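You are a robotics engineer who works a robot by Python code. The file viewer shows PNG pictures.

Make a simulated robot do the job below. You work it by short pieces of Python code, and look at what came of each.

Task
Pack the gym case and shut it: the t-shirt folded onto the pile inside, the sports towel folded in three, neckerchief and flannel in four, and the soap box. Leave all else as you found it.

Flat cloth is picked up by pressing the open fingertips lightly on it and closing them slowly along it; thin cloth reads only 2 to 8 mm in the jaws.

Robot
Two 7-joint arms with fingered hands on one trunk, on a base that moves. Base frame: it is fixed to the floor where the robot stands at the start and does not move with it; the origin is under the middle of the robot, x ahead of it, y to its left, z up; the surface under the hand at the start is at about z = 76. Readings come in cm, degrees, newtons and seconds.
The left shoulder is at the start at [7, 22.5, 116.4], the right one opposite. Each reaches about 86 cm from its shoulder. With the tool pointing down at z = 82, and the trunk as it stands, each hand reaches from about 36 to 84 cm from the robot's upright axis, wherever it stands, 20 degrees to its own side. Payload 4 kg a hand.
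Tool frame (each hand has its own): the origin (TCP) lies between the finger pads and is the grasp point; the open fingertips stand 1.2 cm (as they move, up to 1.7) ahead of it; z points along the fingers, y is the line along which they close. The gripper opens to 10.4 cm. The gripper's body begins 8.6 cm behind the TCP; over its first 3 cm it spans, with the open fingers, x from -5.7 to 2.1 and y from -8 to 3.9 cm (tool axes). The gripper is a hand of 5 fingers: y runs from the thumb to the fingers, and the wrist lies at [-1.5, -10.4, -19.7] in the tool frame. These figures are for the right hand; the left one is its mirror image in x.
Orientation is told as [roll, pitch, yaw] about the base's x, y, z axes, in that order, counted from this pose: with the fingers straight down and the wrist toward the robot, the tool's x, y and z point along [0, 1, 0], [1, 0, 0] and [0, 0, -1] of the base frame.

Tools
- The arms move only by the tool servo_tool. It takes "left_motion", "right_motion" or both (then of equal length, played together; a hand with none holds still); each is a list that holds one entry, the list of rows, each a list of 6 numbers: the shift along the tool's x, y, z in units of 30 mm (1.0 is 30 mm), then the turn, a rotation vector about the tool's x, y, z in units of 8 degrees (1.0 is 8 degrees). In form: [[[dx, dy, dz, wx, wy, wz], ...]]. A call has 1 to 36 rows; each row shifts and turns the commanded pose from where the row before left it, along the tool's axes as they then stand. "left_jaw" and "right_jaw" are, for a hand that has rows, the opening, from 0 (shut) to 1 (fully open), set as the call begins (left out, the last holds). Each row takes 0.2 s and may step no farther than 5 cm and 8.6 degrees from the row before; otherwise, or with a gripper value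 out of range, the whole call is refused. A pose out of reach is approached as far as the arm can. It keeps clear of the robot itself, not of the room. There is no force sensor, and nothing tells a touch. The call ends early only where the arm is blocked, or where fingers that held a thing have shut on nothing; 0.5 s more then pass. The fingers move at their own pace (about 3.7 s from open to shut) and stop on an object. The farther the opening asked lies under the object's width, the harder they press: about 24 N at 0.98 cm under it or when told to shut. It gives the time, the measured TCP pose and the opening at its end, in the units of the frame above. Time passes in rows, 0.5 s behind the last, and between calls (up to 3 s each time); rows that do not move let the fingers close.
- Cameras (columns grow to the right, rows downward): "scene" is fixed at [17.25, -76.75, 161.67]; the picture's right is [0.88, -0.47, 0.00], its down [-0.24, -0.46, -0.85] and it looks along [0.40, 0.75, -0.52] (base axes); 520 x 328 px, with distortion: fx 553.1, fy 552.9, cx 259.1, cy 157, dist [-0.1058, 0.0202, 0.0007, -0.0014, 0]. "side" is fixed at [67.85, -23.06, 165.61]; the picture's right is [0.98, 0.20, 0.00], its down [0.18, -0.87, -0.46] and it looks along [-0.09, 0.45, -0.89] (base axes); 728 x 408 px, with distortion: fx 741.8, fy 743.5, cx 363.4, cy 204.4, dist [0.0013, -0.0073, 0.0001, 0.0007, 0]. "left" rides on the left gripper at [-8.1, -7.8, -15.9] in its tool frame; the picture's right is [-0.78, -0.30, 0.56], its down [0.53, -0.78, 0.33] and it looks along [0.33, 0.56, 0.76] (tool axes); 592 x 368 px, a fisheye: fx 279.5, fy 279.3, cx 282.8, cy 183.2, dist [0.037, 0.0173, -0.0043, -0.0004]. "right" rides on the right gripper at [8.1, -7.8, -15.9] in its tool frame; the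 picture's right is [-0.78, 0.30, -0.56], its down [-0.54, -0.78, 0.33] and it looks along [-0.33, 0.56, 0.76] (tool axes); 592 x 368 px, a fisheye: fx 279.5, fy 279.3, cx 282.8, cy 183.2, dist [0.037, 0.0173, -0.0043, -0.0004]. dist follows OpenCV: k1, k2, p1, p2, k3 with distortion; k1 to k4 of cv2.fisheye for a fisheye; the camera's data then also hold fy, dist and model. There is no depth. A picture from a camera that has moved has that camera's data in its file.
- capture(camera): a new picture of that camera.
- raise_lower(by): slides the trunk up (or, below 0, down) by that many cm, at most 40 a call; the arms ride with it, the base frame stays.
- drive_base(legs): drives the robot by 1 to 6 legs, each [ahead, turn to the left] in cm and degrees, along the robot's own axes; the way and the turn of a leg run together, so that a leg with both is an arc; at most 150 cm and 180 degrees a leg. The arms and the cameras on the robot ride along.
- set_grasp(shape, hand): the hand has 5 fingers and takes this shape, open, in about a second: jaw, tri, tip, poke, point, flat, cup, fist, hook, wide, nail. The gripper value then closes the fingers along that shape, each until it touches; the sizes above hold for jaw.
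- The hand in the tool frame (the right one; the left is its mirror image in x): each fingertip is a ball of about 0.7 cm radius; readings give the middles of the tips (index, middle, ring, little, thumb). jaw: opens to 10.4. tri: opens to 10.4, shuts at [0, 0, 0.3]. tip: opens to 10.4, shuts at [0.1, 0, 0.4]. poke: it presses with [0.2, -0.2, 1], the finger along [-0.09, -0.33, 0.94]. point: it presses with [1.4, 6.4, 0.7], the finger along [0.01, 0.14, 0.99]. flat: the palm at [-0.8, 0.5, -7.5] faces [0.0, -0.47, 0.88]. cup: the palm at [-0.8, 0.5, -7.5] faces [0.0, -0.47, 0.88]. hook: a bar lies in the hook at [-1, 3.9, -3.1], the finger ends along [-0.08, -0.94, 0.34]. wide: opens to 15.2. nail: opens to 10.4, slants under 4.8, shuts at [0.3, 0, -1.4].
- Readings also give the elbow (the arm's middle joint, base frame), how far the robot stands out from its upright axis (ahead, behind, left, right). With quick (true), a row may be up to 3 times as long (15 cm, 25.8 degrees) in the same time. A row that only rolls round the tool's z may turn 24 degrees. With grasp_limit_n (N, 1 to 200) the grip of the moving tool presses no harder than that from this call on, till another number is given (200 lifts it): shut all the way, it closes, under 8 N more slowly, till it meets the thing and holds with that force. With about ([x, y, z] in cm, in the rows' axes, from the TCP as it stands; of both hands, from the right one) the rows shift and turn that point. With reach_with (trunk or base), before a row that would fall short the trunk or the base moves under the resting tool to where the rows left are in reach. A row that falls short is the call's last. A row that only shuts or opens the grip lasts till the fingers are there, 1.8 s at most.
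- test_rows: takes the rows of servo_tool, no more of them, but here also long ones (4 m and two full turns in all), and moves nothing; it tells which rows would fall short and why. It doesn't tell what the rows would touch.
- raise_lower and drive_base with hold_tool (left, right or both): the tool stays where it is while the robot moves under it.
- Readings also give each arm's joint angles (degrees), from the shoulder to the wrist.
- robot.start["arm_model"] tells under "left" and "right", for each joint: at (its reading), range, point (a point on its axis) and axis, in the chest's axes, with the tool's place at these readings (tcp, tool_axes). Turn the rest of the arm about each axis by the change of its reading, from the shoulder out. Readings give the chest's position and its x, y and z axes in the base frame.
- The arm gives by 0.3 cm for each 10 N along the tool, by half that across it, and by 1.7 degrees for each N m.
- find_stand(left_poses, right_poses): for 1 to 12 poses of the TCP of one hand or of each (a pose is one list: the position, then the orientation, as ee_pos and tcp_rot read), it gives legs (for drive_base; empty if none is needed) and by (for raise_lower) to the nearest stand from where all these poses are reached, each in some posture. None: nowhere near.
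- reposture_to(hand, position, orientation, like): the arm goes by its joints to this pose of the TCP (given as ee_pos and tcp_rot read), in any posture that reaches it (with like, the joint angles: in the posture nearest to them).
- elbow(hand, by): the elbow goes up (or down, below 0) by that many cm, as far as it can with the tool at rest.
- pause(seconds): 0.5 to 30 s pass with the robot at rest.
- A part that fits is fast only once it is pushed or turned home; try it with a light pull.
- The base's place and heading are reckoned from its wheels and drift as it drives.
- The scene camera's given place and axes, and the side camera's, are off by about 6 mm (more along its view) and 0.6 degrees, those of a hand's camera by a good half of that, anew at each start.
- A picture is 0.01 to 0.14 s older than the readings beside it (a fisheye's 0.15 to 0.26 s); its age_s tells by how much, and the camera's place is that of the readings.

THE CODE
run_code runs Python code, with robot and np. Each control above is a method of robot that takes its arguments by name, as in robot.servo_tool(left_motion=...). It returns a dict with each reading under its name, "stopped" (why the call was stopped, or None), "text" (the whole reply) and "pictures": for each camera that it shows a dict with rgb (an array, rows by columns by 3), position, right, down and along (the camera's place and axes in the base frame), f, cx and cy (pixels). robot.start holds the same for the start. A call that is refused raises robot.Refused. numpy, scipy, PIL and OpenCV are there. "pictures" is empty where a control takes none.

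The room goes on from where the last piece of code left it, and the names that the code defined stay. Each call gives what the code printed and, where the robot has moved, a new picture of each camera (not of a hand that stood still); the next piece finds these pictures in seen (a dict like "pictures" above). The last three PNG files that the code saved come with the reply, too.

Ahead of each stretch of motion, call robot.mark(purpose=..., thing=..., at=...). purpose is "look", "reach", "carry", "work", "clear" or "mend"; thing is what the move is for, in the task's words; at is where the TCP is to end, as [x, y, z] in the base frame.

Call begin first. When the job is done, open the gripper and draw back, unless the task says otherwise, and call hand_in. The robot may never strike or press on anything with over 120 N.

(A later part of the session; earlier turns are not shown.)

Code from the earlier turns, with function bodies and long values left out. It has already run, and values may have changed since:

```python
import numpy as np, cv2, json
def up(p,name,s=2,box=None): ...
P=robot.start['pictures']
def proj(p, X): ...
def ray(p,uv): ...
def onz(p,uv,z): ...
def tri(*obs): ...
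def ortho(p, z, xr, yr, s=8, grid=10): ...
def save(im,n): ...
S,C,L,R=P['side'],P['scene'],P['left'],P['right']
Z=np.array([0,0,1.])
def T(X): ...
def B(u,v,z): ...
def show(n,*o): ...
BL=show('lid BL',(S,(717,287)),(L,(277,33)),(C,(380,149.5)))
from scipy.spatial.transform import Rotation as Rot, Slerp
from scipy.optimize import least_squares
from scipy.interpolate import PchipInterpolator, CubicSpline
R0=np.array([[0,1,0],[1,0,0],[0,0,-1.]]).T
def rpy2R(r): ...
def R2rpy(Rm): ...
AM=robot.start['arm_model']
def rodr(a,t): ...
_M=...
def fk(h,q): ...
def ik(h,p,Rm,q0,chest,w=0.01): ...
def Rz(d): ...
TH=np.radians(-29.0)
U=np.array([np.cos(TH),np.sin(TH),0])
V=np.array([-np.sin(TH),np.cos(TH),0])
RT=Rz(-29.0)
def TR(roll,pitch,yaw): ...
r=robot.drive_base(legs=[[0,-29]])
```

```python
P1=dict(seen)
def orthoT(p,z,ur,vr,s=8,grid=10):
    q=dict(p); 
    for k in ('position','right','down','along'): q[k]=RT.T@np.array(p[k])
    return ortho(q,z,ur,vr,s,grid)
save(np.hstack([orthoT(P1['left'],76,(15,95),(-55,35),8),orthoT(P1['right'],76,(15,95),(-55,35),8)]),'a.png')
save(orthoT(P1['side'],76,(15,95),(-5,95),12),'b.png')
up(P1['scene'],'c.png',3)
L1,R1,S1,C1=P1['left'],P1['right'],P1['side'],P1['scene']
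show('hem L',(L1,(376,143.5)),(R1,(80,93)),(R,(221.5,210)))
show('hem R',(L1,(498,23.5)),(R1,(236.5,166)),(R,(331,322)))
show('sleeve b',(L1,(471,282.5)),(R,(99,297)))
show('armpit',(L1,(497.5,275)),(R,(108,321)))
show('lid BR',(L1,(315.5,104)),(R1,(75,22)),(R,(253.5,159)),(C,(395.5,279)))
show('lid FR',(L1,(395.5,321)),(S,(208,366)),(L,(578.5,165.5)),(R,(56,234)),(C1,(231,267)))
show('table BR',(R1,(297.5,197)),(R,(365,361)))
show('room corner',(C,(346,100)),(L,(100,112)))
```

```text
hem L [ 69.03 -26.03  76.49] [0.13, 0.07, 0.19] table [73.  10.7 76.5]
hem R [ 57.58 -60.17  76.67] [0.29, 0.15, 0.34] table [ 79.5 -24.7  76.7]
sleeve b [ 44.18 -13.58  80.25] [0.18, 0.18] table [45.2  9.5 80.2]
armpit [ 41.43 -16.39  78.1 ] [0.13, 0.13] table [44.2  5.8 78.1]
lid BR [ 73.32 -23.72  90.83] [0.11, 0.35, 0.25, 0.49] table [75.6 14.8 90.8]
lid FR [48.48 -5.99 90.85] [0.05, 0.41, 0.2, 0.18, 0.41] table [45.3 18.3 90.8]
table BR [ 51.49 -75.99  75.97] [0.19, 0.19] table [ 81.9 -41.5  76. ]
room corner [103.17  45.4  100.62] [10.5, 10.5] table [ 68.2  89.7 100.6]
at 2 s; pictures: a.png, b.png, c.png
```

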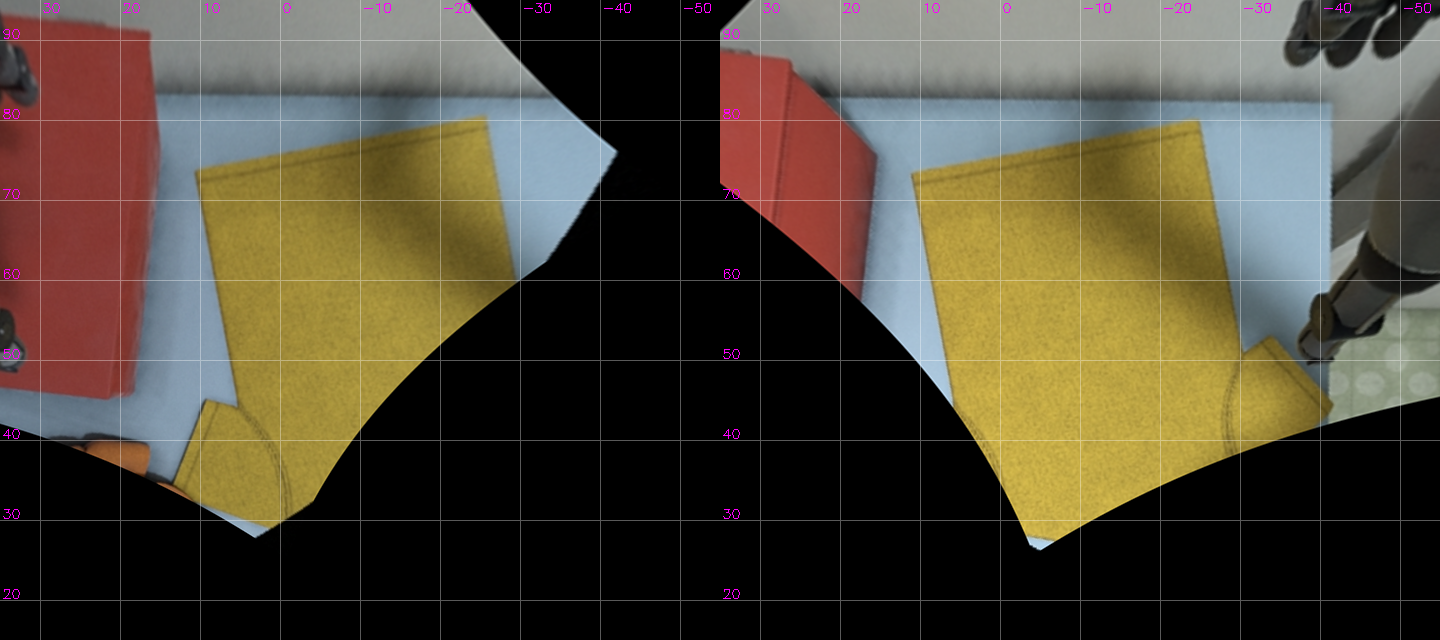

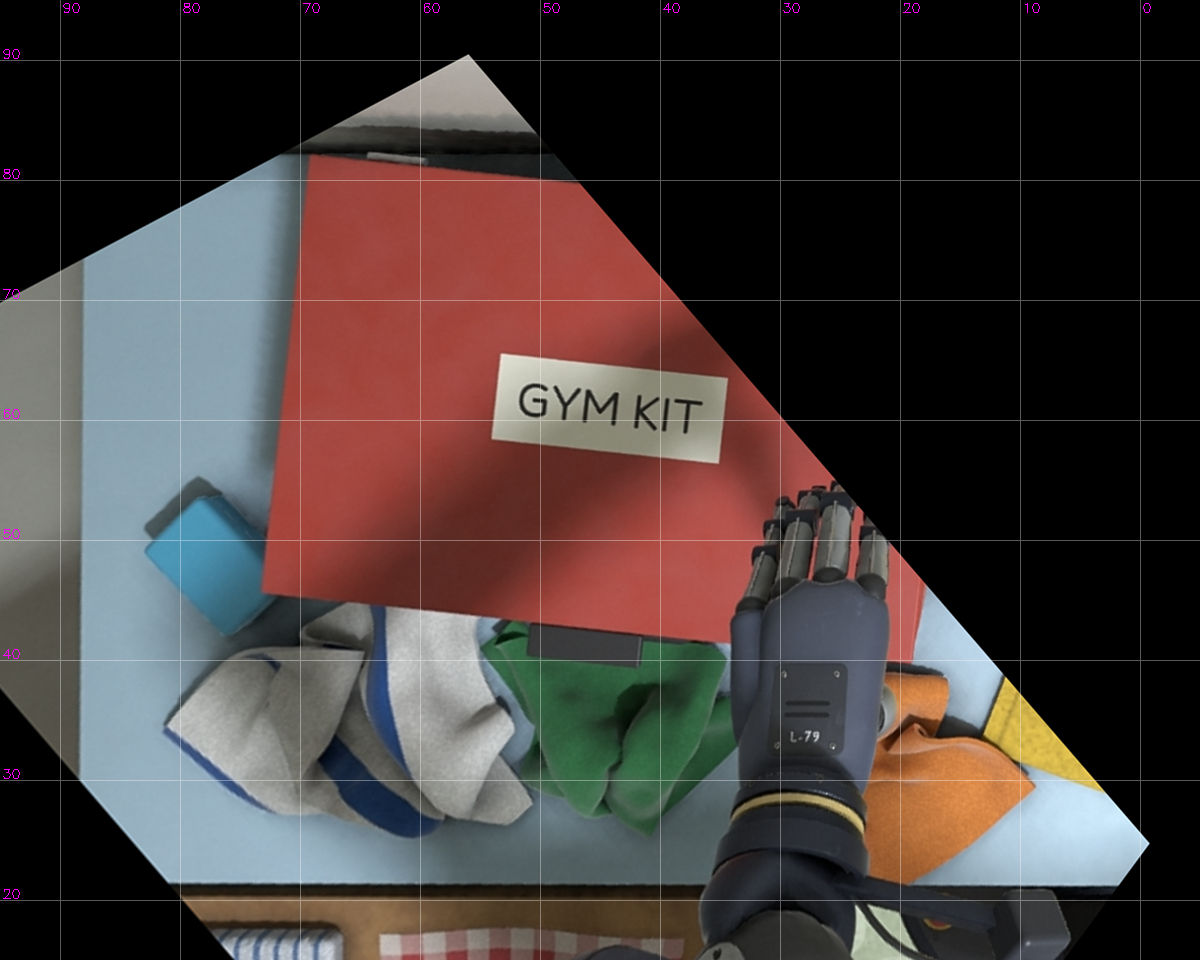

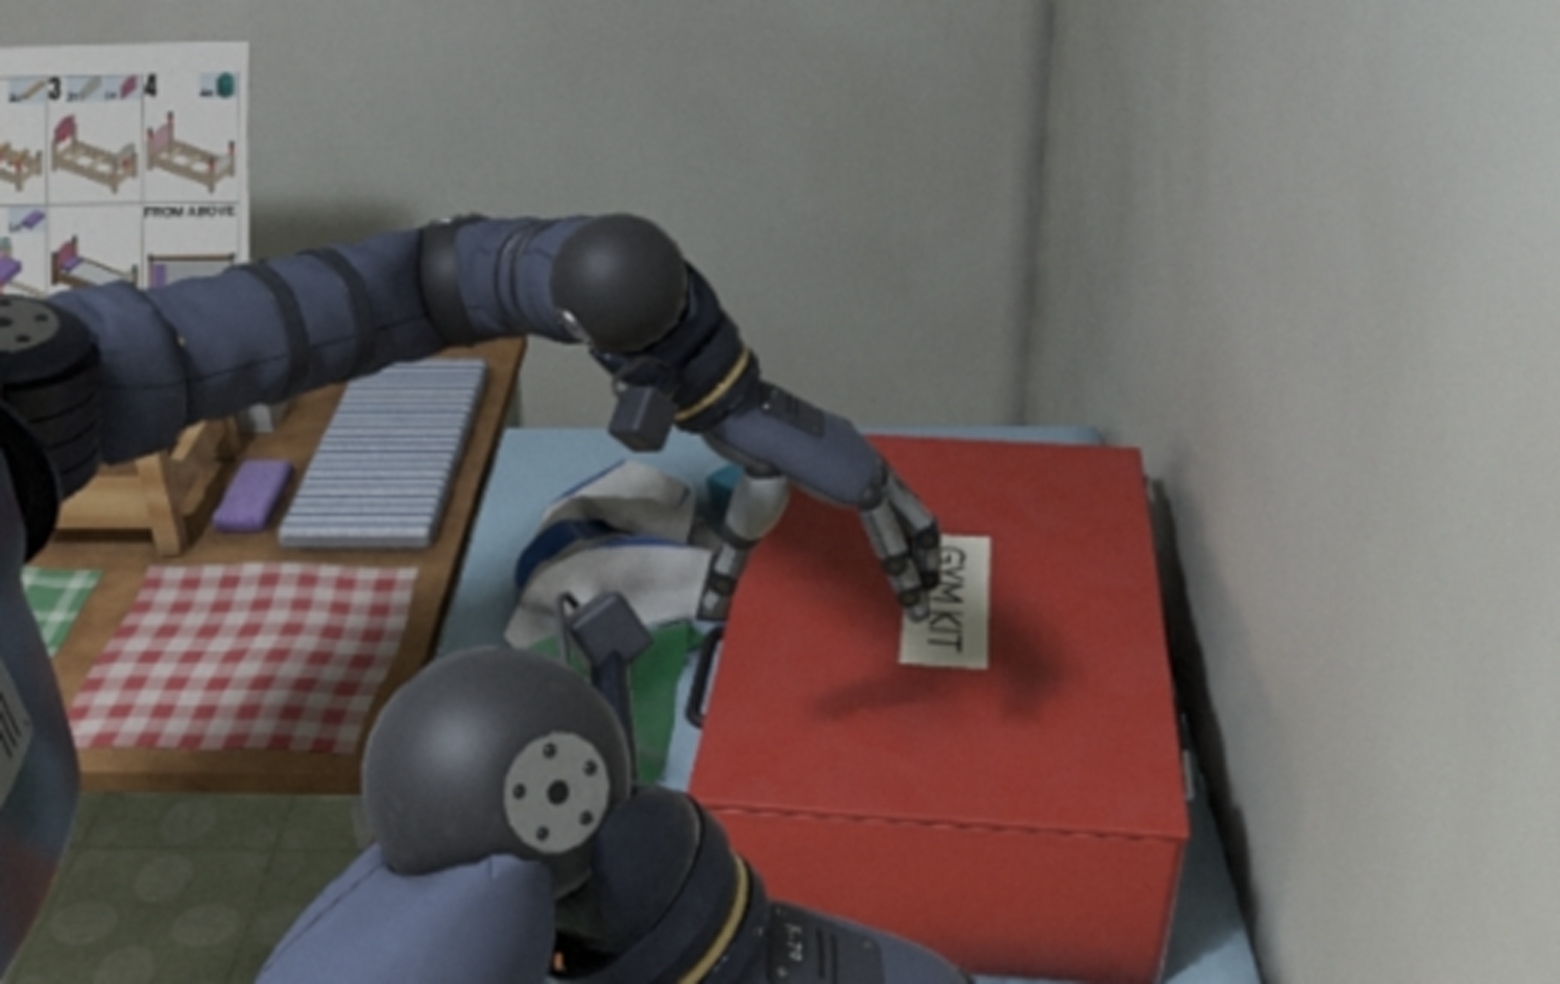

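```python
def tri2(*obs):
    A=np.zeros((2,2));b=np.zeros(2)
    for p,uv in obs:
        o,d=ray(p,uv);d=d[:2]/np.linalg.norm(d[:2]);M=np.eye(2)-np.outer(d,d);A+=M;b+=M@o[:2]
        print('  bearing',np.degrees(np.arctan2(d[1],d[0]))+29, T(o))
    X=np.linalg.solve(A,b);return T([X[0],X[1],0])
print(tri2((C,(347,60)),(C,(343,120)),(L,(40,72)),(L,(120,119))))
print(tri2((R1,(480,160)),(R1,(560,124)),(R1,(310,226))))
print(tri2((S,(582,20)),(S,(580,45)),(C,(347,60))))

# ---------- motion helpers
state={'r':r}
def meas(h,r=None):
    r=r or state['r']; return np.array(r[h+'_ee_pos'],float),rpy2R(r[h+'_tcp_rot'])
cmd={h:meas(h) for h in ('left','right')}
def ang(Ra,Rb): return np.degrees(np.linalg.norm(Rot.from_matrix(Ra.T@Rb).as_rotvec()))
def dense(wps,n=40):
    # wps: list of (pos,R); smooth curve through them; returns function of key index s
    P_=np.array([w[0] for w in wps]);k=len(wps)
    sl=Slerp(np.arange(k),Rot.from_matrix([w[1] for w in wps]))
    return P_,sl
def plan(paths,vmax=3.5,wmax=7.0,ease=True,smooth=True,n=None):
    # paths: {hand:[(pos,R),...]} equal number of waypoints; hands pass their k-th waypoints together
    W={h:[cmd[h]]+list(w) for h,w in paths.items()}
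    k=len(next(iter(W.values())))
    seg=np.array([max(max(np.linalg.norm(w[i+1][0]-w[i][0])/vmax,ang(w[i][1],w[i+1][1])/wmax) for w in W.values()) for i in range(k-1)])
    t=np.r_[0,np.cumsum(np.maximum(seg,1e-3))]
    F={}
    for h,w in W.items():
        P_=np.array([x[0] for x in w])
        fp=PchipInterpolator(t,P_) if (smooth and k>2) else (lambda s,P_=P_: np.stack([np.interp(s,t,P_[:,j]) for j in range(3)],-1))
        F[h]=(fp,Slerp(t,Rot.from_matrix([x[1] for x in w])))
    N=n or max(1,int(np.ceil(t[-1]*(1.15 if ease else 1))))
    while True:
        s=np.arange(1,N+1)/N
        if ease and N>3: s=s-0.55*np.sin(2*np.pi*s)/(2*np.pi)*min(1,6/N+0.1)
        s=np.clip(s*t[-1],0,t[-1])
        out={h:list(zip(F[h][0](s),F[h][1](s).as_matrix())) for h in W}
        ok=all(np.linalg.norm(a[0]-b[0])<4.9 and ang(a[1],b[1])<8.5 for h in W for a,b in zip([cmd[h]]+out[h][:-1],out[h]))
        if ok: return out
        N+=1
def torows(start,poses):
    rows=[];p,Rm=start
    for q,Q in poses:
        rows.append(list(np.r_[Rm.T@(q-p)/3.0,np.degrees(Rot.from_matrix(Rm.T@Q).as_rotvec())/8.0].round(5)));p,Rm=q,Q
    return [[float(x) for x in row] for row in rows]
def test(po,start=None):
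    start=start or cmd
    kw={h+'_motion':[torows(start[h],po[h])] for h in po}
    t=robot.test_rows(**kw); return t['text']
def TP(h,r=None):
    p,Rm=meas(h,r); return T(p),R2rpy(RT.T@Rm).round(1)
def report():
    r=state['r']
    for h in ('left','right'):
        p,Rm=meas(h);print(h,*TP(h),'gap',r[h+'_finger_gap'],'err',(RT.T@(p-cmd[h][0])).round(2),round(ang(Rm,cmd[h][1]),1),'q',r[h+'_joint angles'],'elbow',T(r[h+'_elbow']))
    print('t',r['time_s'],'stopped',r['stopped'],'chest',r['chest position'])
def run(po,jaw=None,quiet=False,**kw):
    N=len(next(iter(po.values())));jaw=jaw or {}
    for i in range(0,N,36):
        a={h+'_motion':[torows(cmd[h],po[h][i:i+36])] for h in po}
        if i==0: a.update({h+'_jaw':float(j) for h,j in jaw.items()})
        r=robot.servo_tool(**a,**kw);state['r']=r
        for h in po: cmd[h]=po[h][i:i+36][-1]
        if r['stopped']:
            print('STOPPED',r['stopped']);print(r['text'])
            for h in po: cmd[h]=meas(h)
            break
    if not quiet: report()
    return r
def PT(u,v,z,roll=0,pitch=0,yaw=0): return (B(u,v,z),TR(roll,pitch,yaw))
# case frame
CA=np.radians(-6.2);ca=np.array([np.cos(CA),np.sin(CA),0]);cb=np.array([-np.sin(CA),np.cos(CA),0]);CO=np.array([45.3,18.3,0])
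def CB(a,b,z): return RT@(CO+a*ca+b*cb+z*Z)
def toC(X): d=RT.T@np.array(X)-CO; return np.array([d@ca,d@cb,d[2]]).round(1)
for X in ([61.77,17.09,91],[57.33,10.66,91],[63.36,15.72,91.4],[58.89,9.41,91.1],BL,[73.32,-23.72,90.8]): print(toC(X))
print(show('hinge', (S,(690,322)),(C,(384,163))))
up(S,'a.png',6,(300,170,420,270)); up(L,'b.png',8,(320,150,450,230)); up(R,'c.png',8,(0,40,80,170))
```

```text
bearing 81.40680500815455 [ 52.3 -58.8 161.7]
  bearing 81.29494529897039 [ 52.3 -58.8 161.7]
  bearing 64.89018615832119 [ 34.3  32.2 120.2]
  bearing 65.44921986963969 [ 34.3  32.2 120.2]
[ 81.7 134.8   0. ]
  bearing -46.80163397366958 [ 46.4 -14.4 126.3]
  bearing -46.71209128346621 [ 46.4 -14.4 126.3]
  bearing -46.98433806881964 [ 46.4 -14.4 126.3]
[ 46.4 -14.4   0. ]
  bearing 107.4865654424901 [ 70.5  12.7 165.6]
  bearing 106.74229103338567 [ 70.5  12.7 165.6]
  bearing 81.40680500815455 [ 52.3 -58.8 161.7]
[65.5 28.9  0. ]
[-2.4 26.5 91. ]
[-2.4 18.7 91. ]
[-0.3 26.3 91.4]
[-0.4 18.6 91.1]
[30.2 44.7 91.7]
[30.5 -0.2 90.8]
hinge [95.87  7.94 92.28] [0.21, 0.21] table [80.  53.4 92.3]
[95.87  7.94 92.28]
at 2 s; pictures: a.png, b.png, c.png
```

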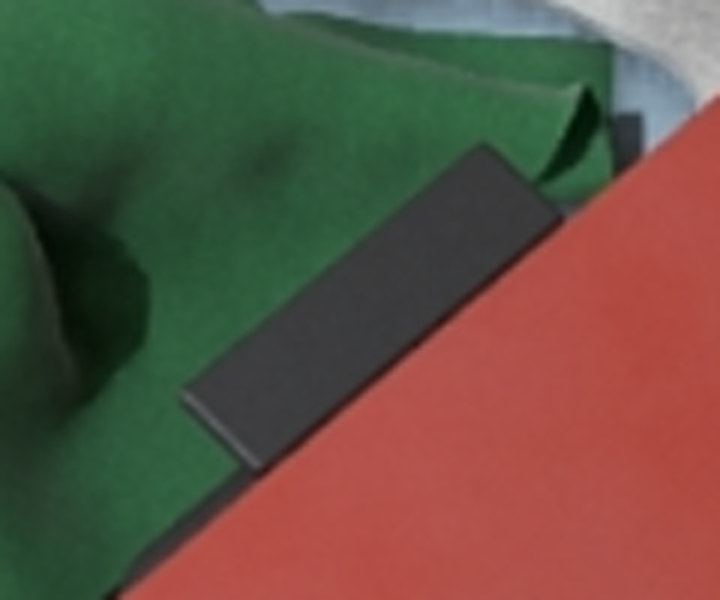

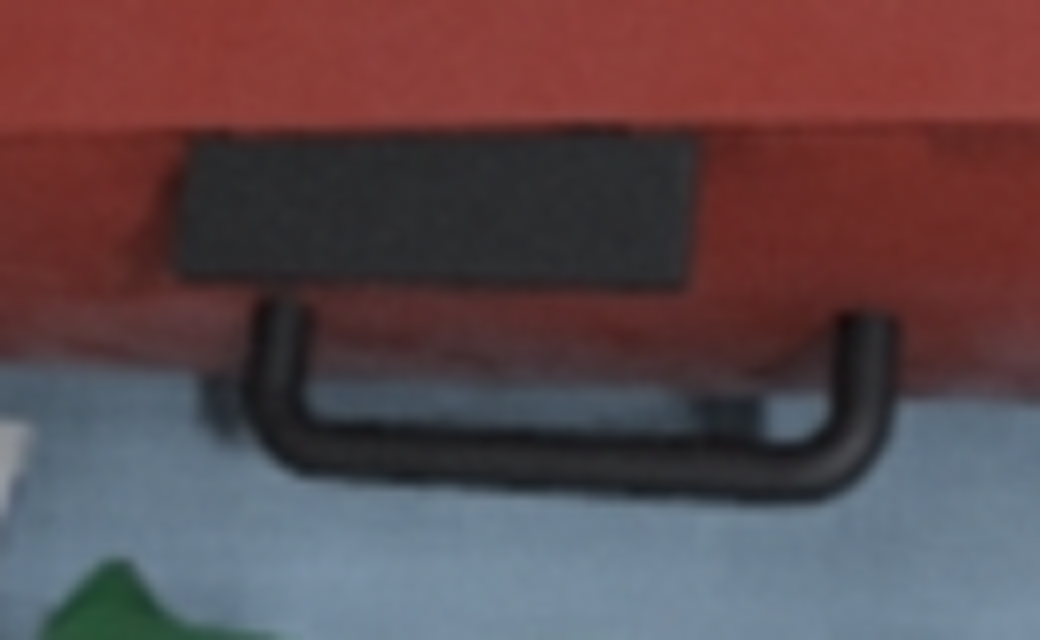

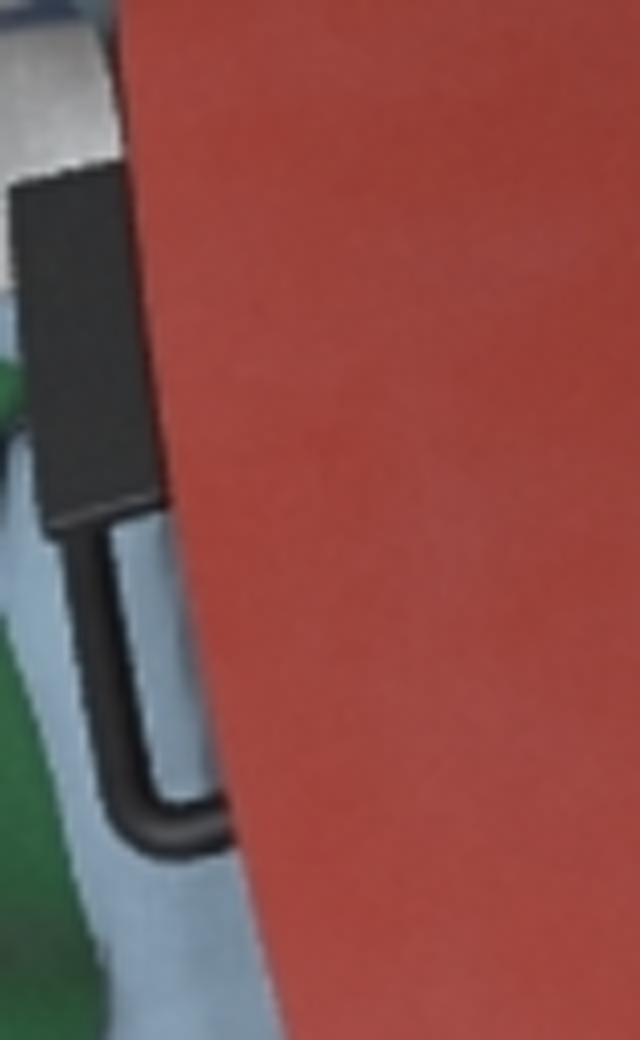

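```python
HA,HZ=30.6,90.6
def lidpose(phi,rad,off,pitch,yaw,tip=np.array([0,-2.3,0.8]),b=22.5):
    # thumb centre at radius rad along the lid, off below its plane
    f=np.radians(phi); a=HA-rad*np.cos(f)-off*np.sin(f); z=HZ+rad*np.sin(f)-off*np.cos(f)
    Rm=TR(0,pitch,yaw); return (CB(a,b,z)-Rm@tip,Rm)
pre=lidpose(0,36.5,1.8,-62,0)
print(T(pre[0]))
po=plan({'left':[PT(42,33,100,0,-38,0),pre]})
print(len(po['left']),test(po))
arc=[lidpose(0,31.9,1.8,-62,0),lidpose(3,31.8,0.9,-62,0)]+[lidpose(f,31.8-min(f,20)/20*1.2,0.9,-62+f/92*12,0) for f in range(12,93,10)]
print([T(a[0]) for a in arc])
print(test({'left':po['left']+arc}))
```

```text
[42.2 41.3 91.2]
11 left hand would fall short: row 4, 5, 6, 7, 8, 9, 10, 11 (row 4: joint 4 at its end (1 is at the shoulder); short by 0.6 cm and 1.0 degrees; another posture of the arm reaches the last pose; with reach_with the robot looks for a place from which the rows are in reach)
left fingertips at the last pose, as now bent (base frame): [[59.3, 13.6, 96.2], [60.2, 15.1, 96.3], [60.8, 16.7, 96.6], [59.9, 18.9, 97.2], [54.7, 16.9, 85.9]]
[array([46.8, 40.8, 91.2]), array([46.9, 40.8, 93.8]), array([48.2, 40.7, 98.6]), array([ 50.1,  40.5, 103.6]), array([ 52.4,  40.2, 108.4]), array([ 55.5,  39.9, 112.8]), array([ 59.4,  39.5, 116.5]), array([ 63.8,  39. , 119.5]), array([ 68.7,  38.5, 121.7]), array([ 73.8,  37.9, 123.1]), array([ 79.2,  37.3, 123.5])]
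left hand would fall short: row 4, 5, 6, 7, 8, 9, 10, 11, 12, 13 (row 4: joint 4 at its end (1 is at the shoulder); short by 0.6 cm and 1.0 degrees; another posture of the arm reaches the last pose; with reach_with the robot looks for a place from which the rows are in reach)
left fingertips at the last pose, as now bent (base frame): [[90.5, -8.2, 127.8], [91.4, -6.8, 127.8], [92.0, -5.2, 128.2], [91.3, -3.1, 129.2], [84.1, -4.0, 118.9]]
at 2 s; pictures: scene, side
```

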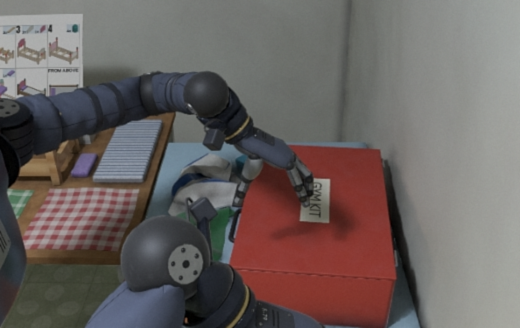

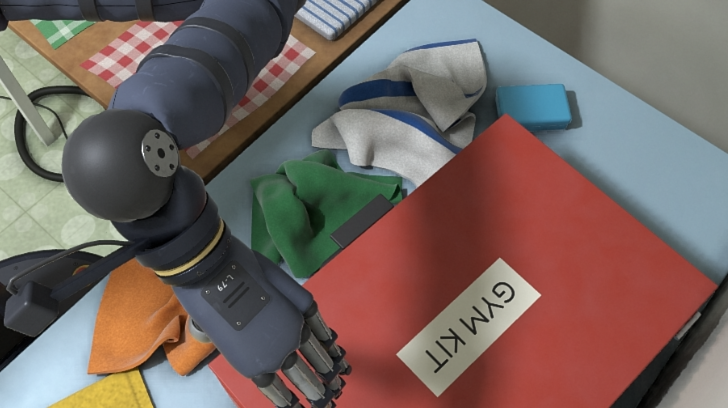

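```python
for yaw in (-6,-15):
  for w in ([PT(50,37,100,0,-28,yaw/2),PT(44,42,94.5,0,-52,yaw)],):
    pre=lidpose(0,35.5,1.8,-62,yaw)
    po=plan({'left':w+[pre]})
    arc=[lidpose(0,31.9,1.8,-62,yaw),lidpose(3,31.8,0.9,-62,yaw)]+[lidpose(f,31.8-min(f,20)/20*1.2,0.9,-62+f/92*12,yaw) for f in range(12,93,10)]
    print(yaw,len(po['left']),test({'left':po['left']+arc}))
```

```text
-6 12 every row is in reach
left fingertips at the last pose, as now bent (base frame): [[90.1, -8.6, 127.8], [91.2, -7.3, 127.8], [92.0, -5.8, 128.1], [91.5, -3.6, 129.1], [84.3, -3.7, 118.9]]
-15 12 every row is in reach
left fingertips at the last pose, as now bent (base frame): [[89.6, -9.1, 127.8], [90.9, -8.0, 127.8], [91.9, -6.6, 128.2], [91.7, -4.4, 129.2], [84.6, -3.4, 118.9]]
at 2 s; pictures: scene, side
```

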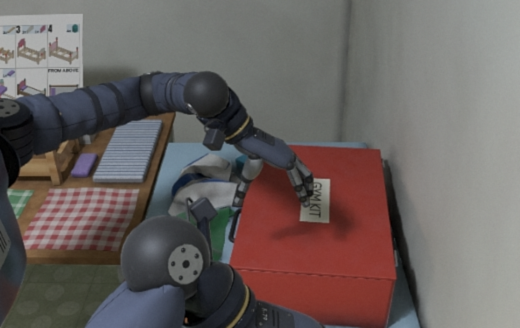

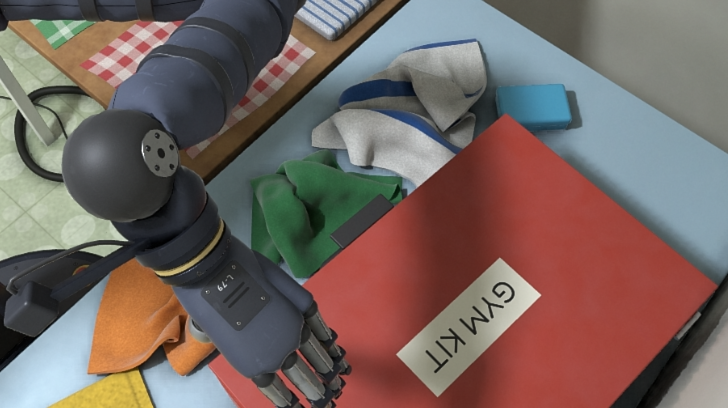

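```python
yaw=-6
pre=lidpose(0,35.5,1.8,-62,yaw)
robot.mark(purpose="reach",thing="gym case lid tab",at=pre[0].round(1).tolist())
po=plan({'left':[PT(50,37,100.5,0,-28,yaw/2),PT(43.5,42,94.8,0,-52,yaw),pre]},vmax=3,wmax=6)
r=run(po,{'left':0.31})
print(r['left_fingertips'])
def tips(h):
    p,Rm=meas(h);return np.array([p+Rm@np.array(t) for t in state['r'][h+'_fingertips']])
print([toC(t) for t in tips('left')])
```

```text
left [43.2 41.1 91.2] [  0.1 -62.2  -6.2] gap 3.19 err [-0.02 -0.01  0.  ] 0.2 q [81.7, 96.6, -138.9, 117.6, -90.5, -63.9, 158.0] elbow [  4.5  55.4 115.2]
right [ 54.3 -22.7 110.6] [ 0.   0.  -0.1] gap 10.37 err [ 0.   -0.02  0.01] 0.1 q [78.2, 47.4, -48.0, 111.2, -118.3, 102.2, -131.2] elbow [ 30.1 -45.9 112.9]
t 5.5 stopped None chest [-0.01, 0.0, 116.36]
[[-0.6, 2.27, 0.46], [1.16, 2.35, 0.42], [2.71, 2.39, 0.04], [4.27, 2.61, -1.15], [-0.02, -2.38, 0.25]]
[array([-3.1, 21.9, 93. ]), array([-3.1, 23.6, 93.1]), array([-3.4, 25.2, 93.3]), array([-4.4, 26.8, 94.1]), array([-5.4, 22.5, 89. ])]
at 5 s; pictures: scene, left, side
```

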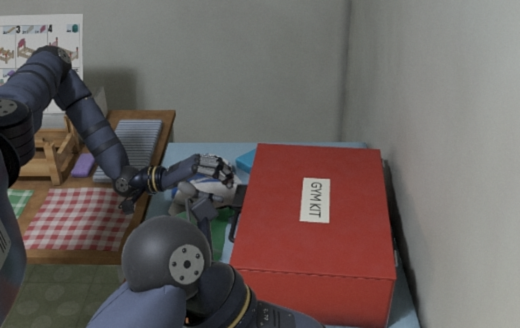

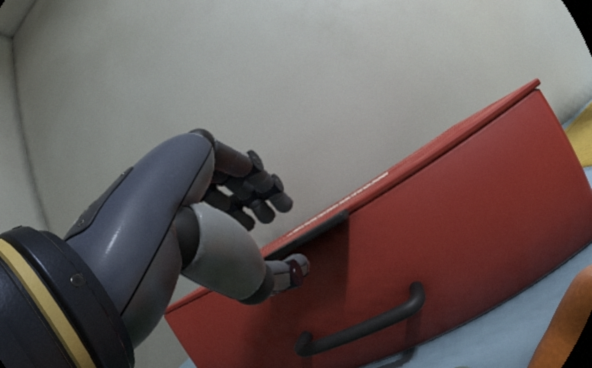

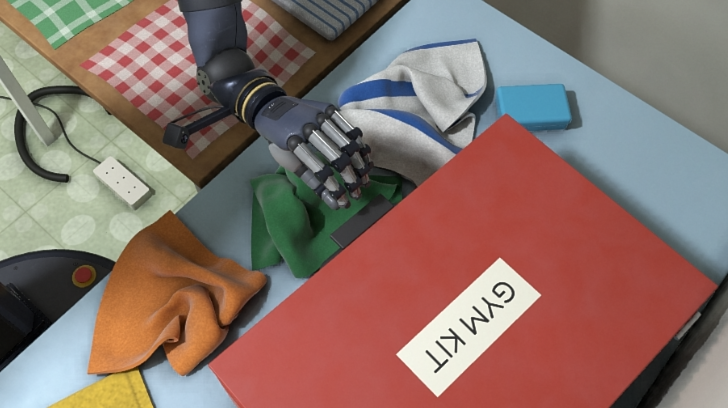

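```python
P2=dict(seen);L2=P2['left']
def draw(p,pts,name,s=3,box=None,lines=False,col=(0,255,0)):
    im=p['rgb'];o=np.array([0,0])
    if box: im=im[box[1]:box[3],box[0]:box[2]];o=np.array(box[:2])
    im=cv2.resize(im,None,fx=s,fy=s,interpolation=cv2.INTER_CUBIC)
    for X in pts:
        uv=(proj(p,X)-o+0.5)*s-0.5
        cv2.circle(im,tuple(int(round(x)) for x in uv),3,col,1)
    if name: save(im,name)
    return im
draw(L2,[CB(a,b,z) for a in (-2.4,-0.2) for b in (18.6,26.4) for z in (91,90.4)]+[CB(0,0,91),CB(0,44.8,91),CB(0.3,0.3,76)]+list(tips('left')),'a.png',4,(150,60,560,368))
print(toC(tri((L2,(539,80)),(S,(208,366)),(L,(578.5,165.5)),(R,(56,234)))[0]))
print(tri2((C,(347,60)),(L2,(17,80)),(L2,(28,150))))
```

```text
[-0.2 -0.1 90.4]
  bearing 81.40680500815455 [ 52.3 -58.8 161.7]
  bearing 60.33539102295188 [24.8 34.9 91.7]
  bearing 60.45997763338546 [24.8 34.9 91.7]
[ 81.5 134.8   0. ]
at 5 s; pictures: a.png
```

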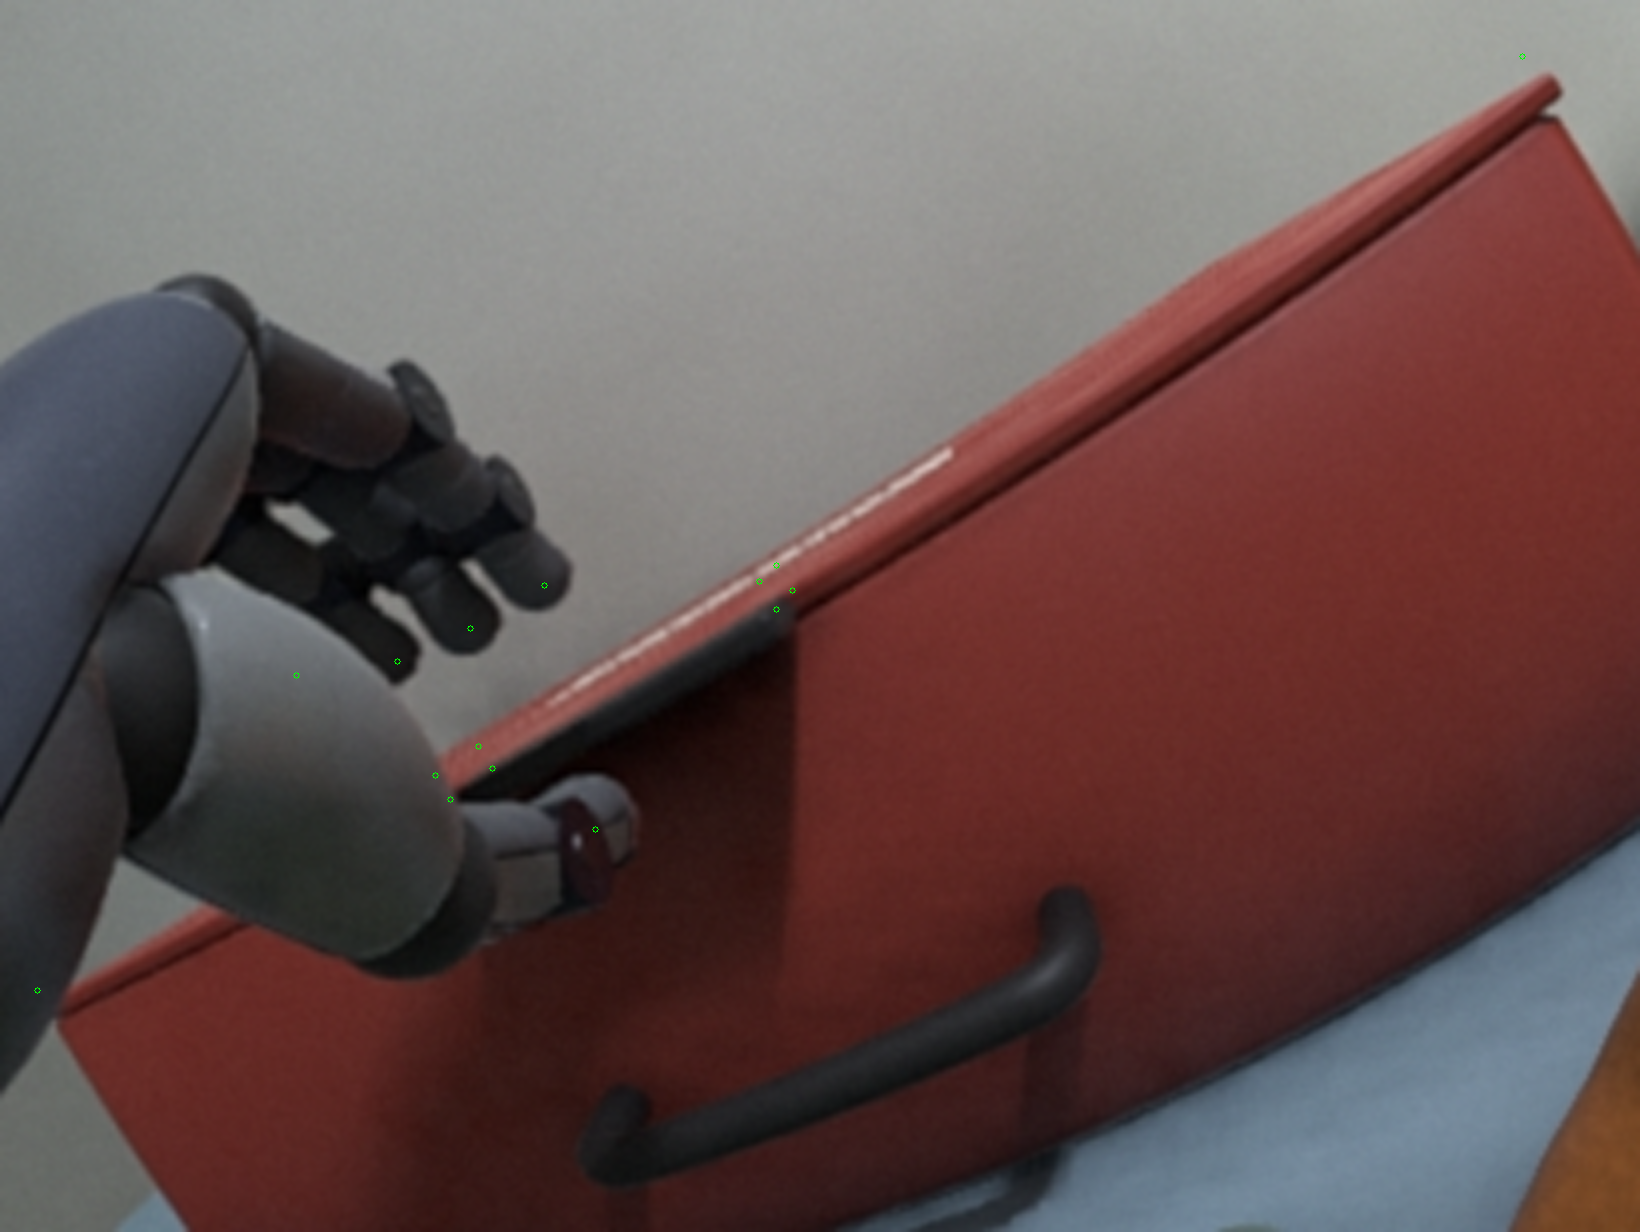

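```python
HA,HZ=30.6,90.0
tp=np.array([0,-2.38,0.25])
ins=[lidpose(0,34,1.6,-62,yaw,tp),lidpose(0,31.9,1.5,-62,yaw,tp)]
arc=[lidpose(3,31.8,0.8,-62,yaw,tp)]+[lidpose(f,31.8-min(f-3,25)/25*1.3,0.8,-62-f/92*5,yaw,tp) for f in list(range(10,90,8))+[91]]
po1=plan({'left':ins},vmax=1.5)
c0=cmd['left'];cmd['left']=ins[-1];po2=plan({'left':arc},vmax=2.6);cmd['left']=c0
tt=test({'left':po1['left']+po2['left']});print(len(po1['left']),len(po2['left']),tt)
if 'every row' in tt:
    robot.mark(purpose="work",thing="gym case lid (open)",at=arc[-1][0].round(1).tolist())
    r=run({'left':po1['left']+po2['left']})
```

```text
4 22 every row is in reach
left fingertips at the last pose, as now bent (base frame): [[87.5, -6.7, 124.8], [88.4, -5.3, 124.9], [89.1, -3.8, 125.1], [89.2, -1.9, 125.8], [86.2, -5.1, 120.6]]
left [ 78.6  37.3 122.9] [  0.1 -67.1  -5.9] gap 3.26 err [-0.   -0.03  0.08] 0.2 q [91.2, 57.0, -83.8, 75.5, -30.9, -14.4, 117.3] elbow [ 26.8  49.  117.2]
right [ 54.3 -22.7 110.6] [ 0.   0.  -0.2] gap 10.37 err [ 0.03 -0.03 -0.01] 0.0 q [78.0, 47.5, -48.0, 111.4, -118.4, 102.1, -131.2] elbow [ 30.  -45.9 113. ]
t 11.9 stopped None chest [0.03, -0.02, 116.53]
at 12 s; pictures: scene, left, side
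```

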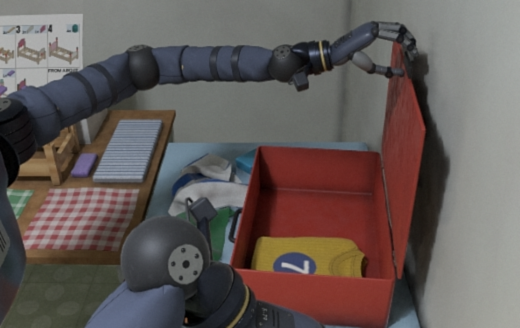

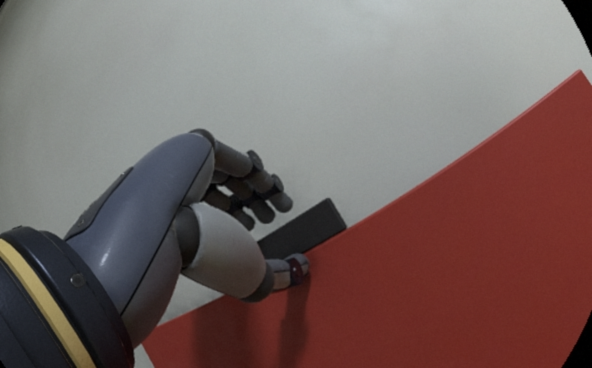

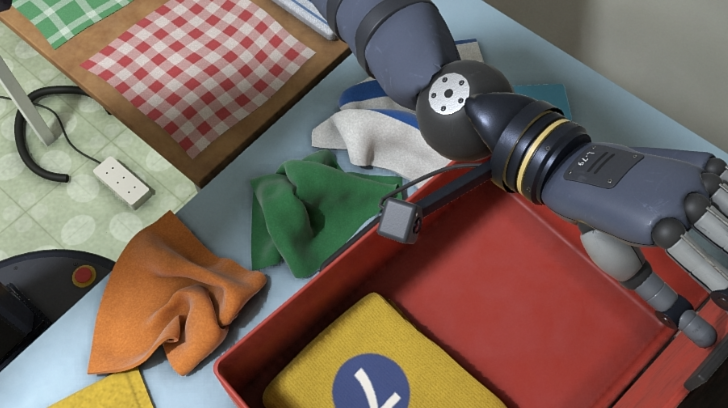

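```python
P3=dict(seen);L3,S3,C3=P3['left'],P3['side'],P3['scene']
X=show('lid top R',(L3,(580.5,69.5)),(C3,(425,126)));print(toC(X))
def onplane(p,uv,X0,n):
    o,d=ray(p,uv);return o+d*((X0-o)@n)/(d@n)
nb=RT@cb
print(toC(onplane(C3,(425,126),CB(0,0,0),nb)),toC(onplane(C3,(402,277),CB(0,0,0),nb)),toC(onplane(C3,(394,279),CB(0,0,0),nb)))
print(toC(onplane(L3,(580.5,69.5),CB(0,0,0),nb)))
X=show('pile FL',(S3,(374,292)),(C3,(258,237)));print(toC(X))
X=show('7',(S3,(371,387)),(C3,(295,264)));print(toC(X))
up(C3,'a.png',5,(200,0,480,328));up(S3,'b.png',3,(190,150,728,408))
```

```text
lid top R [ 73.77 -23.61 121.78] [0.81, 0.81] table [ 76.   15.1 121.8]
[3.080e+01 1.000e-01 1.218e+02]
[ 31.   -0.  122.7] [31.8 -0.  91.9] [30.4 -0.  91.2]
[ 30.4  -0.  121.1]
pile FL [62.48  8.63 81.99] [0.11, 0.11] table [50.5 37.8 82. ]
[ 3. 20. 82.]
7 [64.7  -2.99 82.42] [0.3, 0.3] table [58.  28.8 82.4]
[11.5 11.8 82.4]
at 12 s; pictures: a.png, b.png
```

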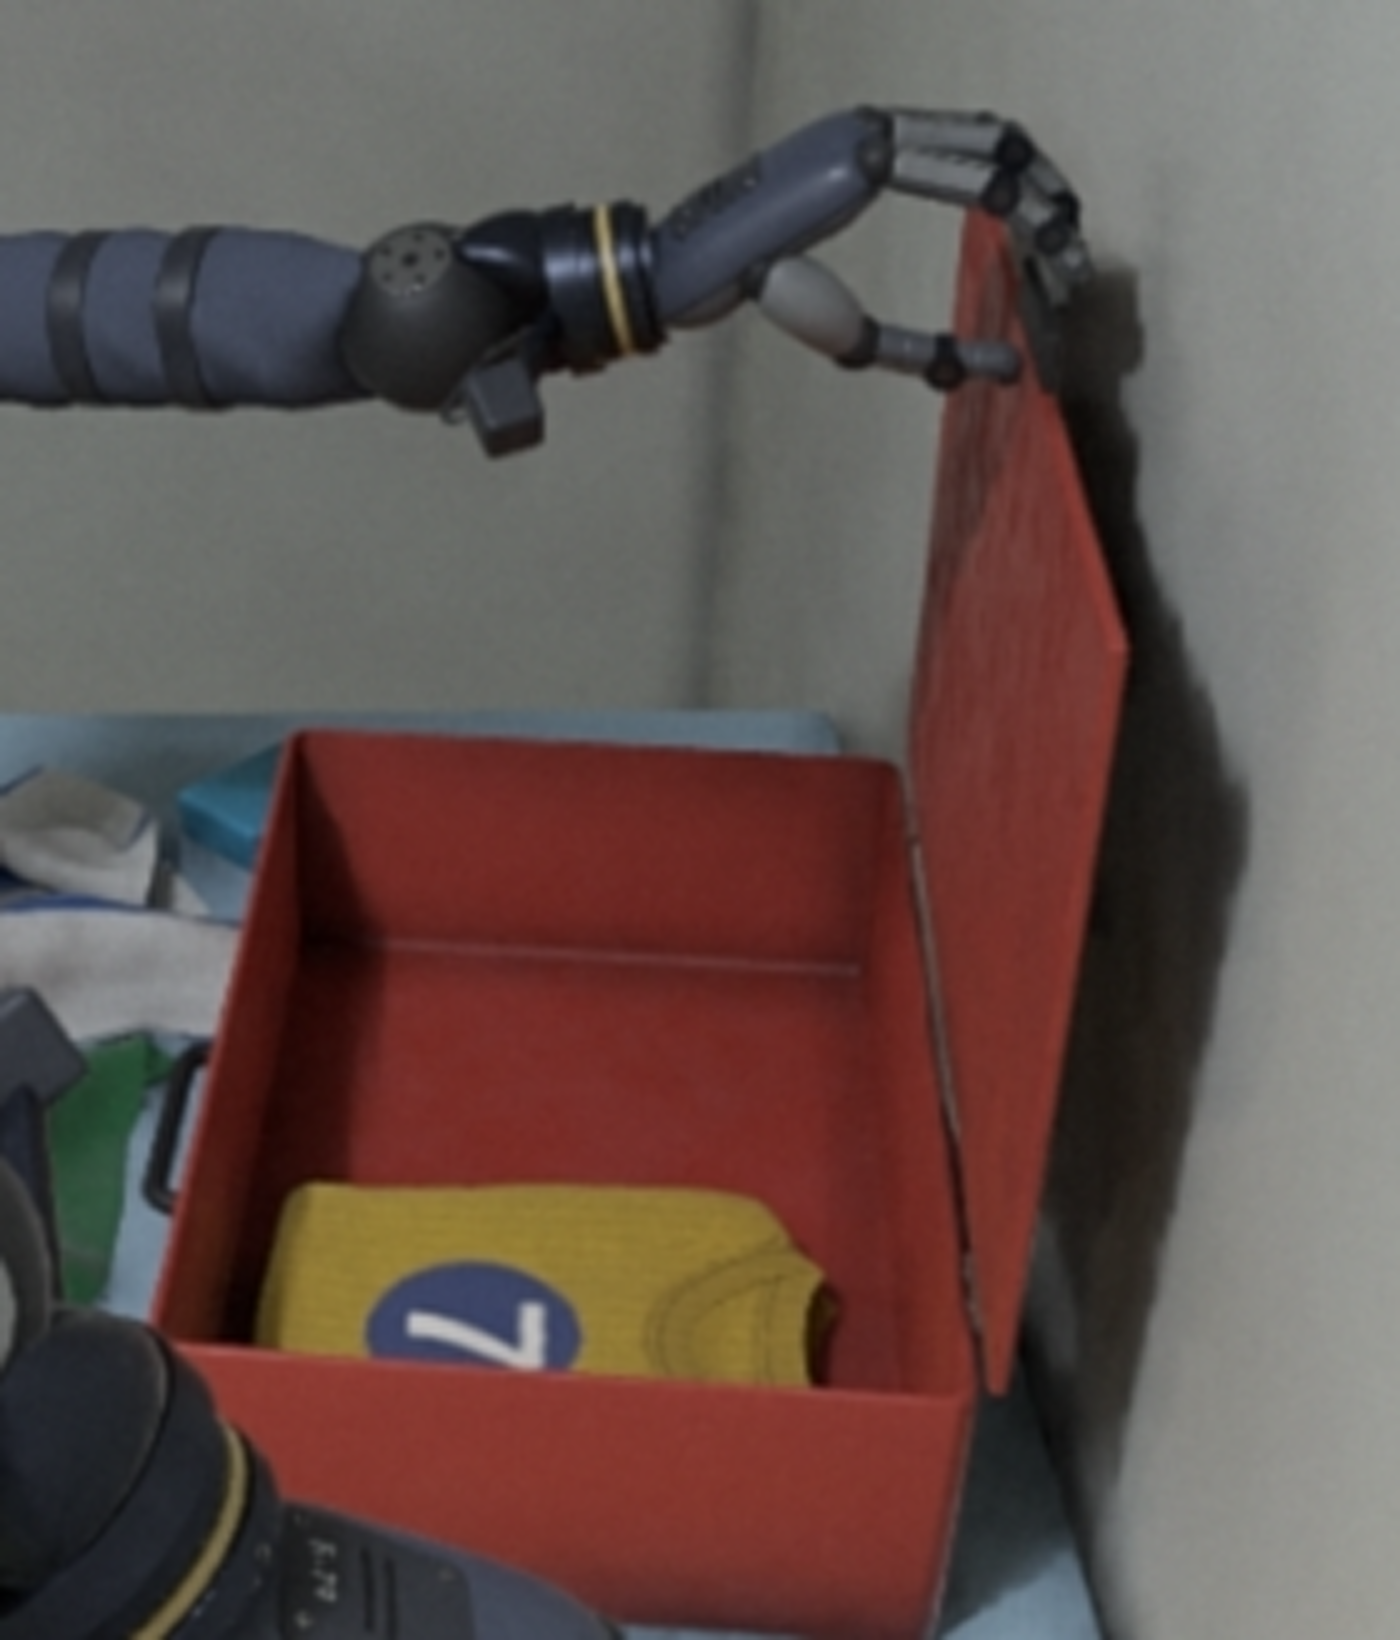

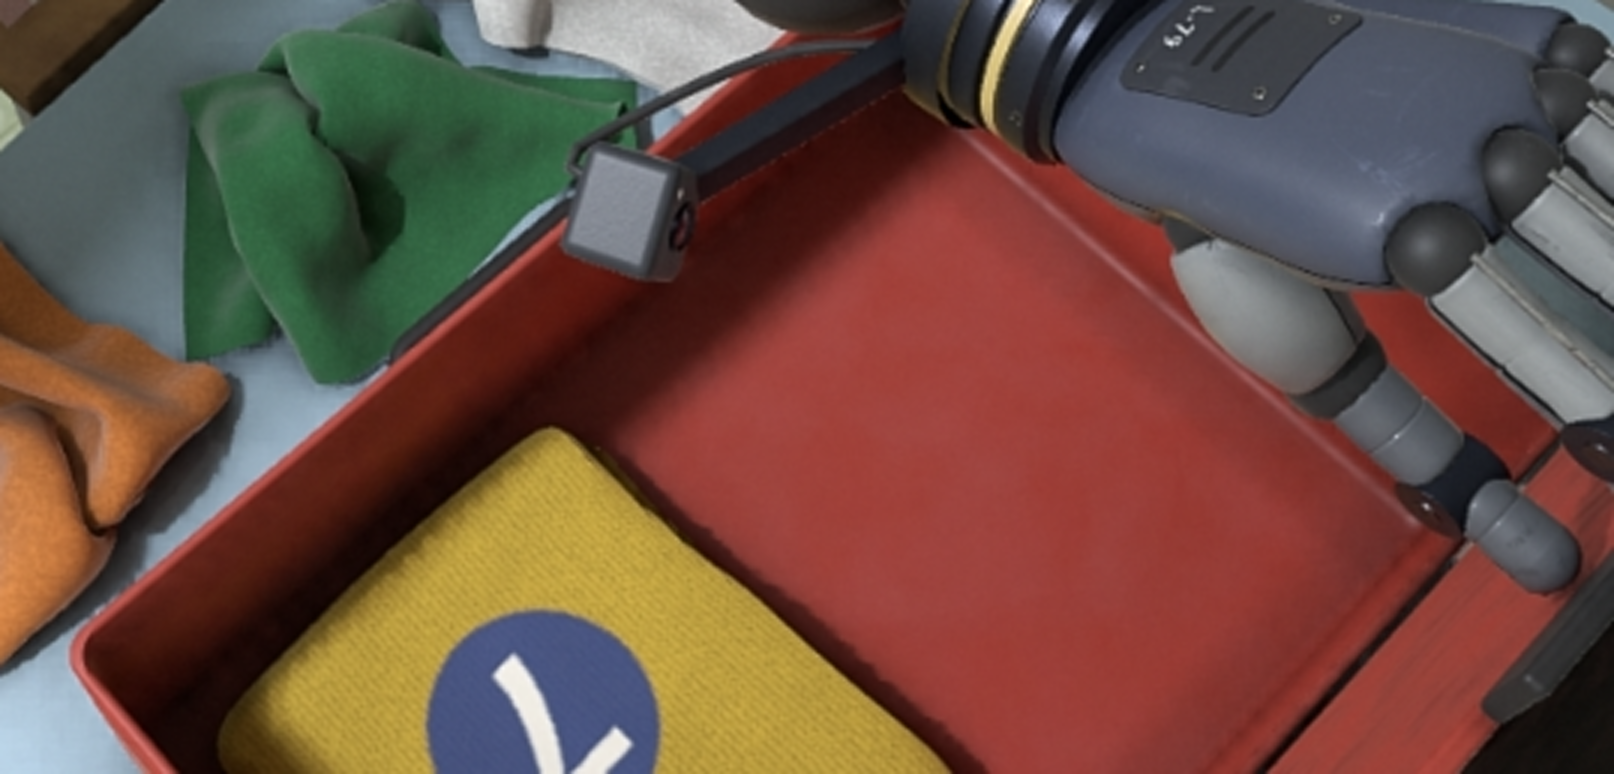

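```python
p,Rm=cmd['left']
e=(p+RT@ca*1.7-0.05*Z,Rm)
robot.mark(purpose="work",thing="gym case lid (open)",at=e[0].round(1).tolist())
r=run(plan({'left':[e]},vmax=0.5))
```

```text
left [ 80.3  37.1 122.9] [  0.  -67.   -5.9] gap 2.99 err [-0.   -0.02  0.12] 0.1 q [89.7, 53.7, -81.2, 70.5, -33.1, -12.3, 117.9] elbow [ 28.3  47.8 116.7]
right [ 54.3 -22.7 110.6] [ 0.   0.  -0.1] gap 10.37 err [ 0.03 -0.03 -0.01] 0.1 q [78.0, 47.5, -48.0, 111.4, -118.4, 102.1, -131.2] elbow [ 30.  -45.9 113. ]
t 13.0 stopped None chest [0.03, -0.02, 116.53]
at 13 s; pictures: scene, left, side
```

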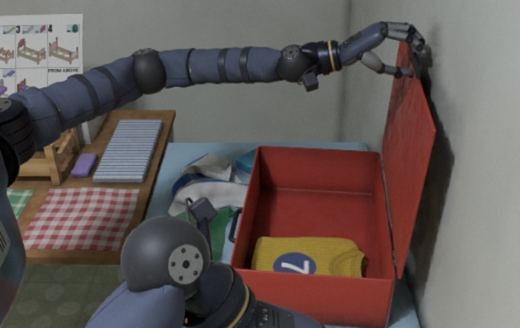

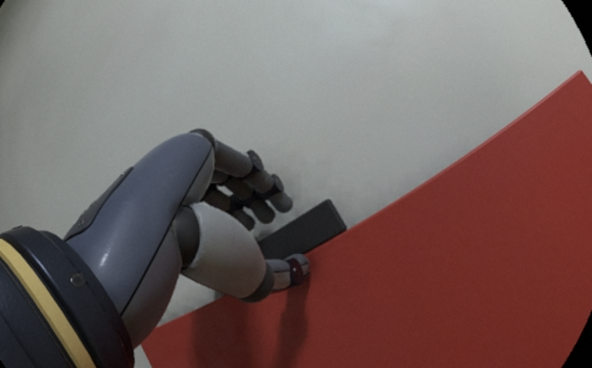

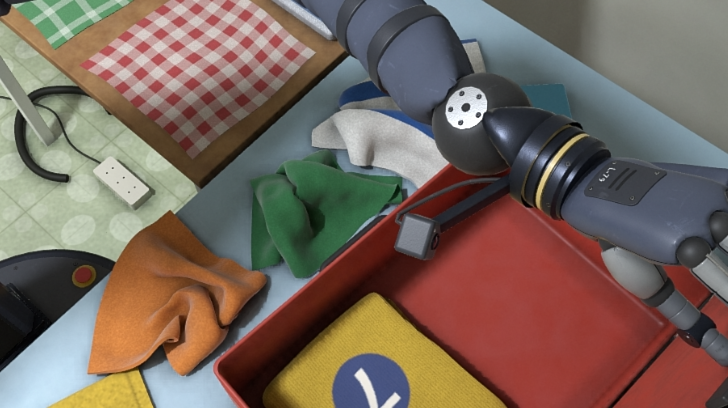

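```python
print(r['left_fingertips']);print([T(t) for t in tips('left')])
P4=dict(seen);C4=robot.capture(camera='scene')['pictures']['scene']
up(C4,'a.png',8,(360,0,480,180))
up(C3,'b.png',8,(360,0,480,180))
print(toC(onplane(C4,(436.5,128),CB(0,0,0),nb)),toC(onplane(C4,(402,277),CB(0,0,0),nb)))
up(P4['left'],'c.png',4,(120,90,400,368))
```

```text
[[-0.6, 2.27, 0.46], [1.16, 2.35, 0.42], [2.71, 2.39, 0.04], [4.27, 2.61, -1.15], [-0.02, -2.38, 0.25]]
[array([ 81.5,  36.4, 124.8]), array([ 81.7,  38.1, 124.9]), array([ 81.5,  39.7, 125.1]), array([ 80.7,  41.4, 125.7]), array([ 79.6,  37.2, 120.6])]
[ 32.8  -0.  122.5] [31.8 -0.  91.9]
at 13 s; pictures: a.png, b.png, c.png
```

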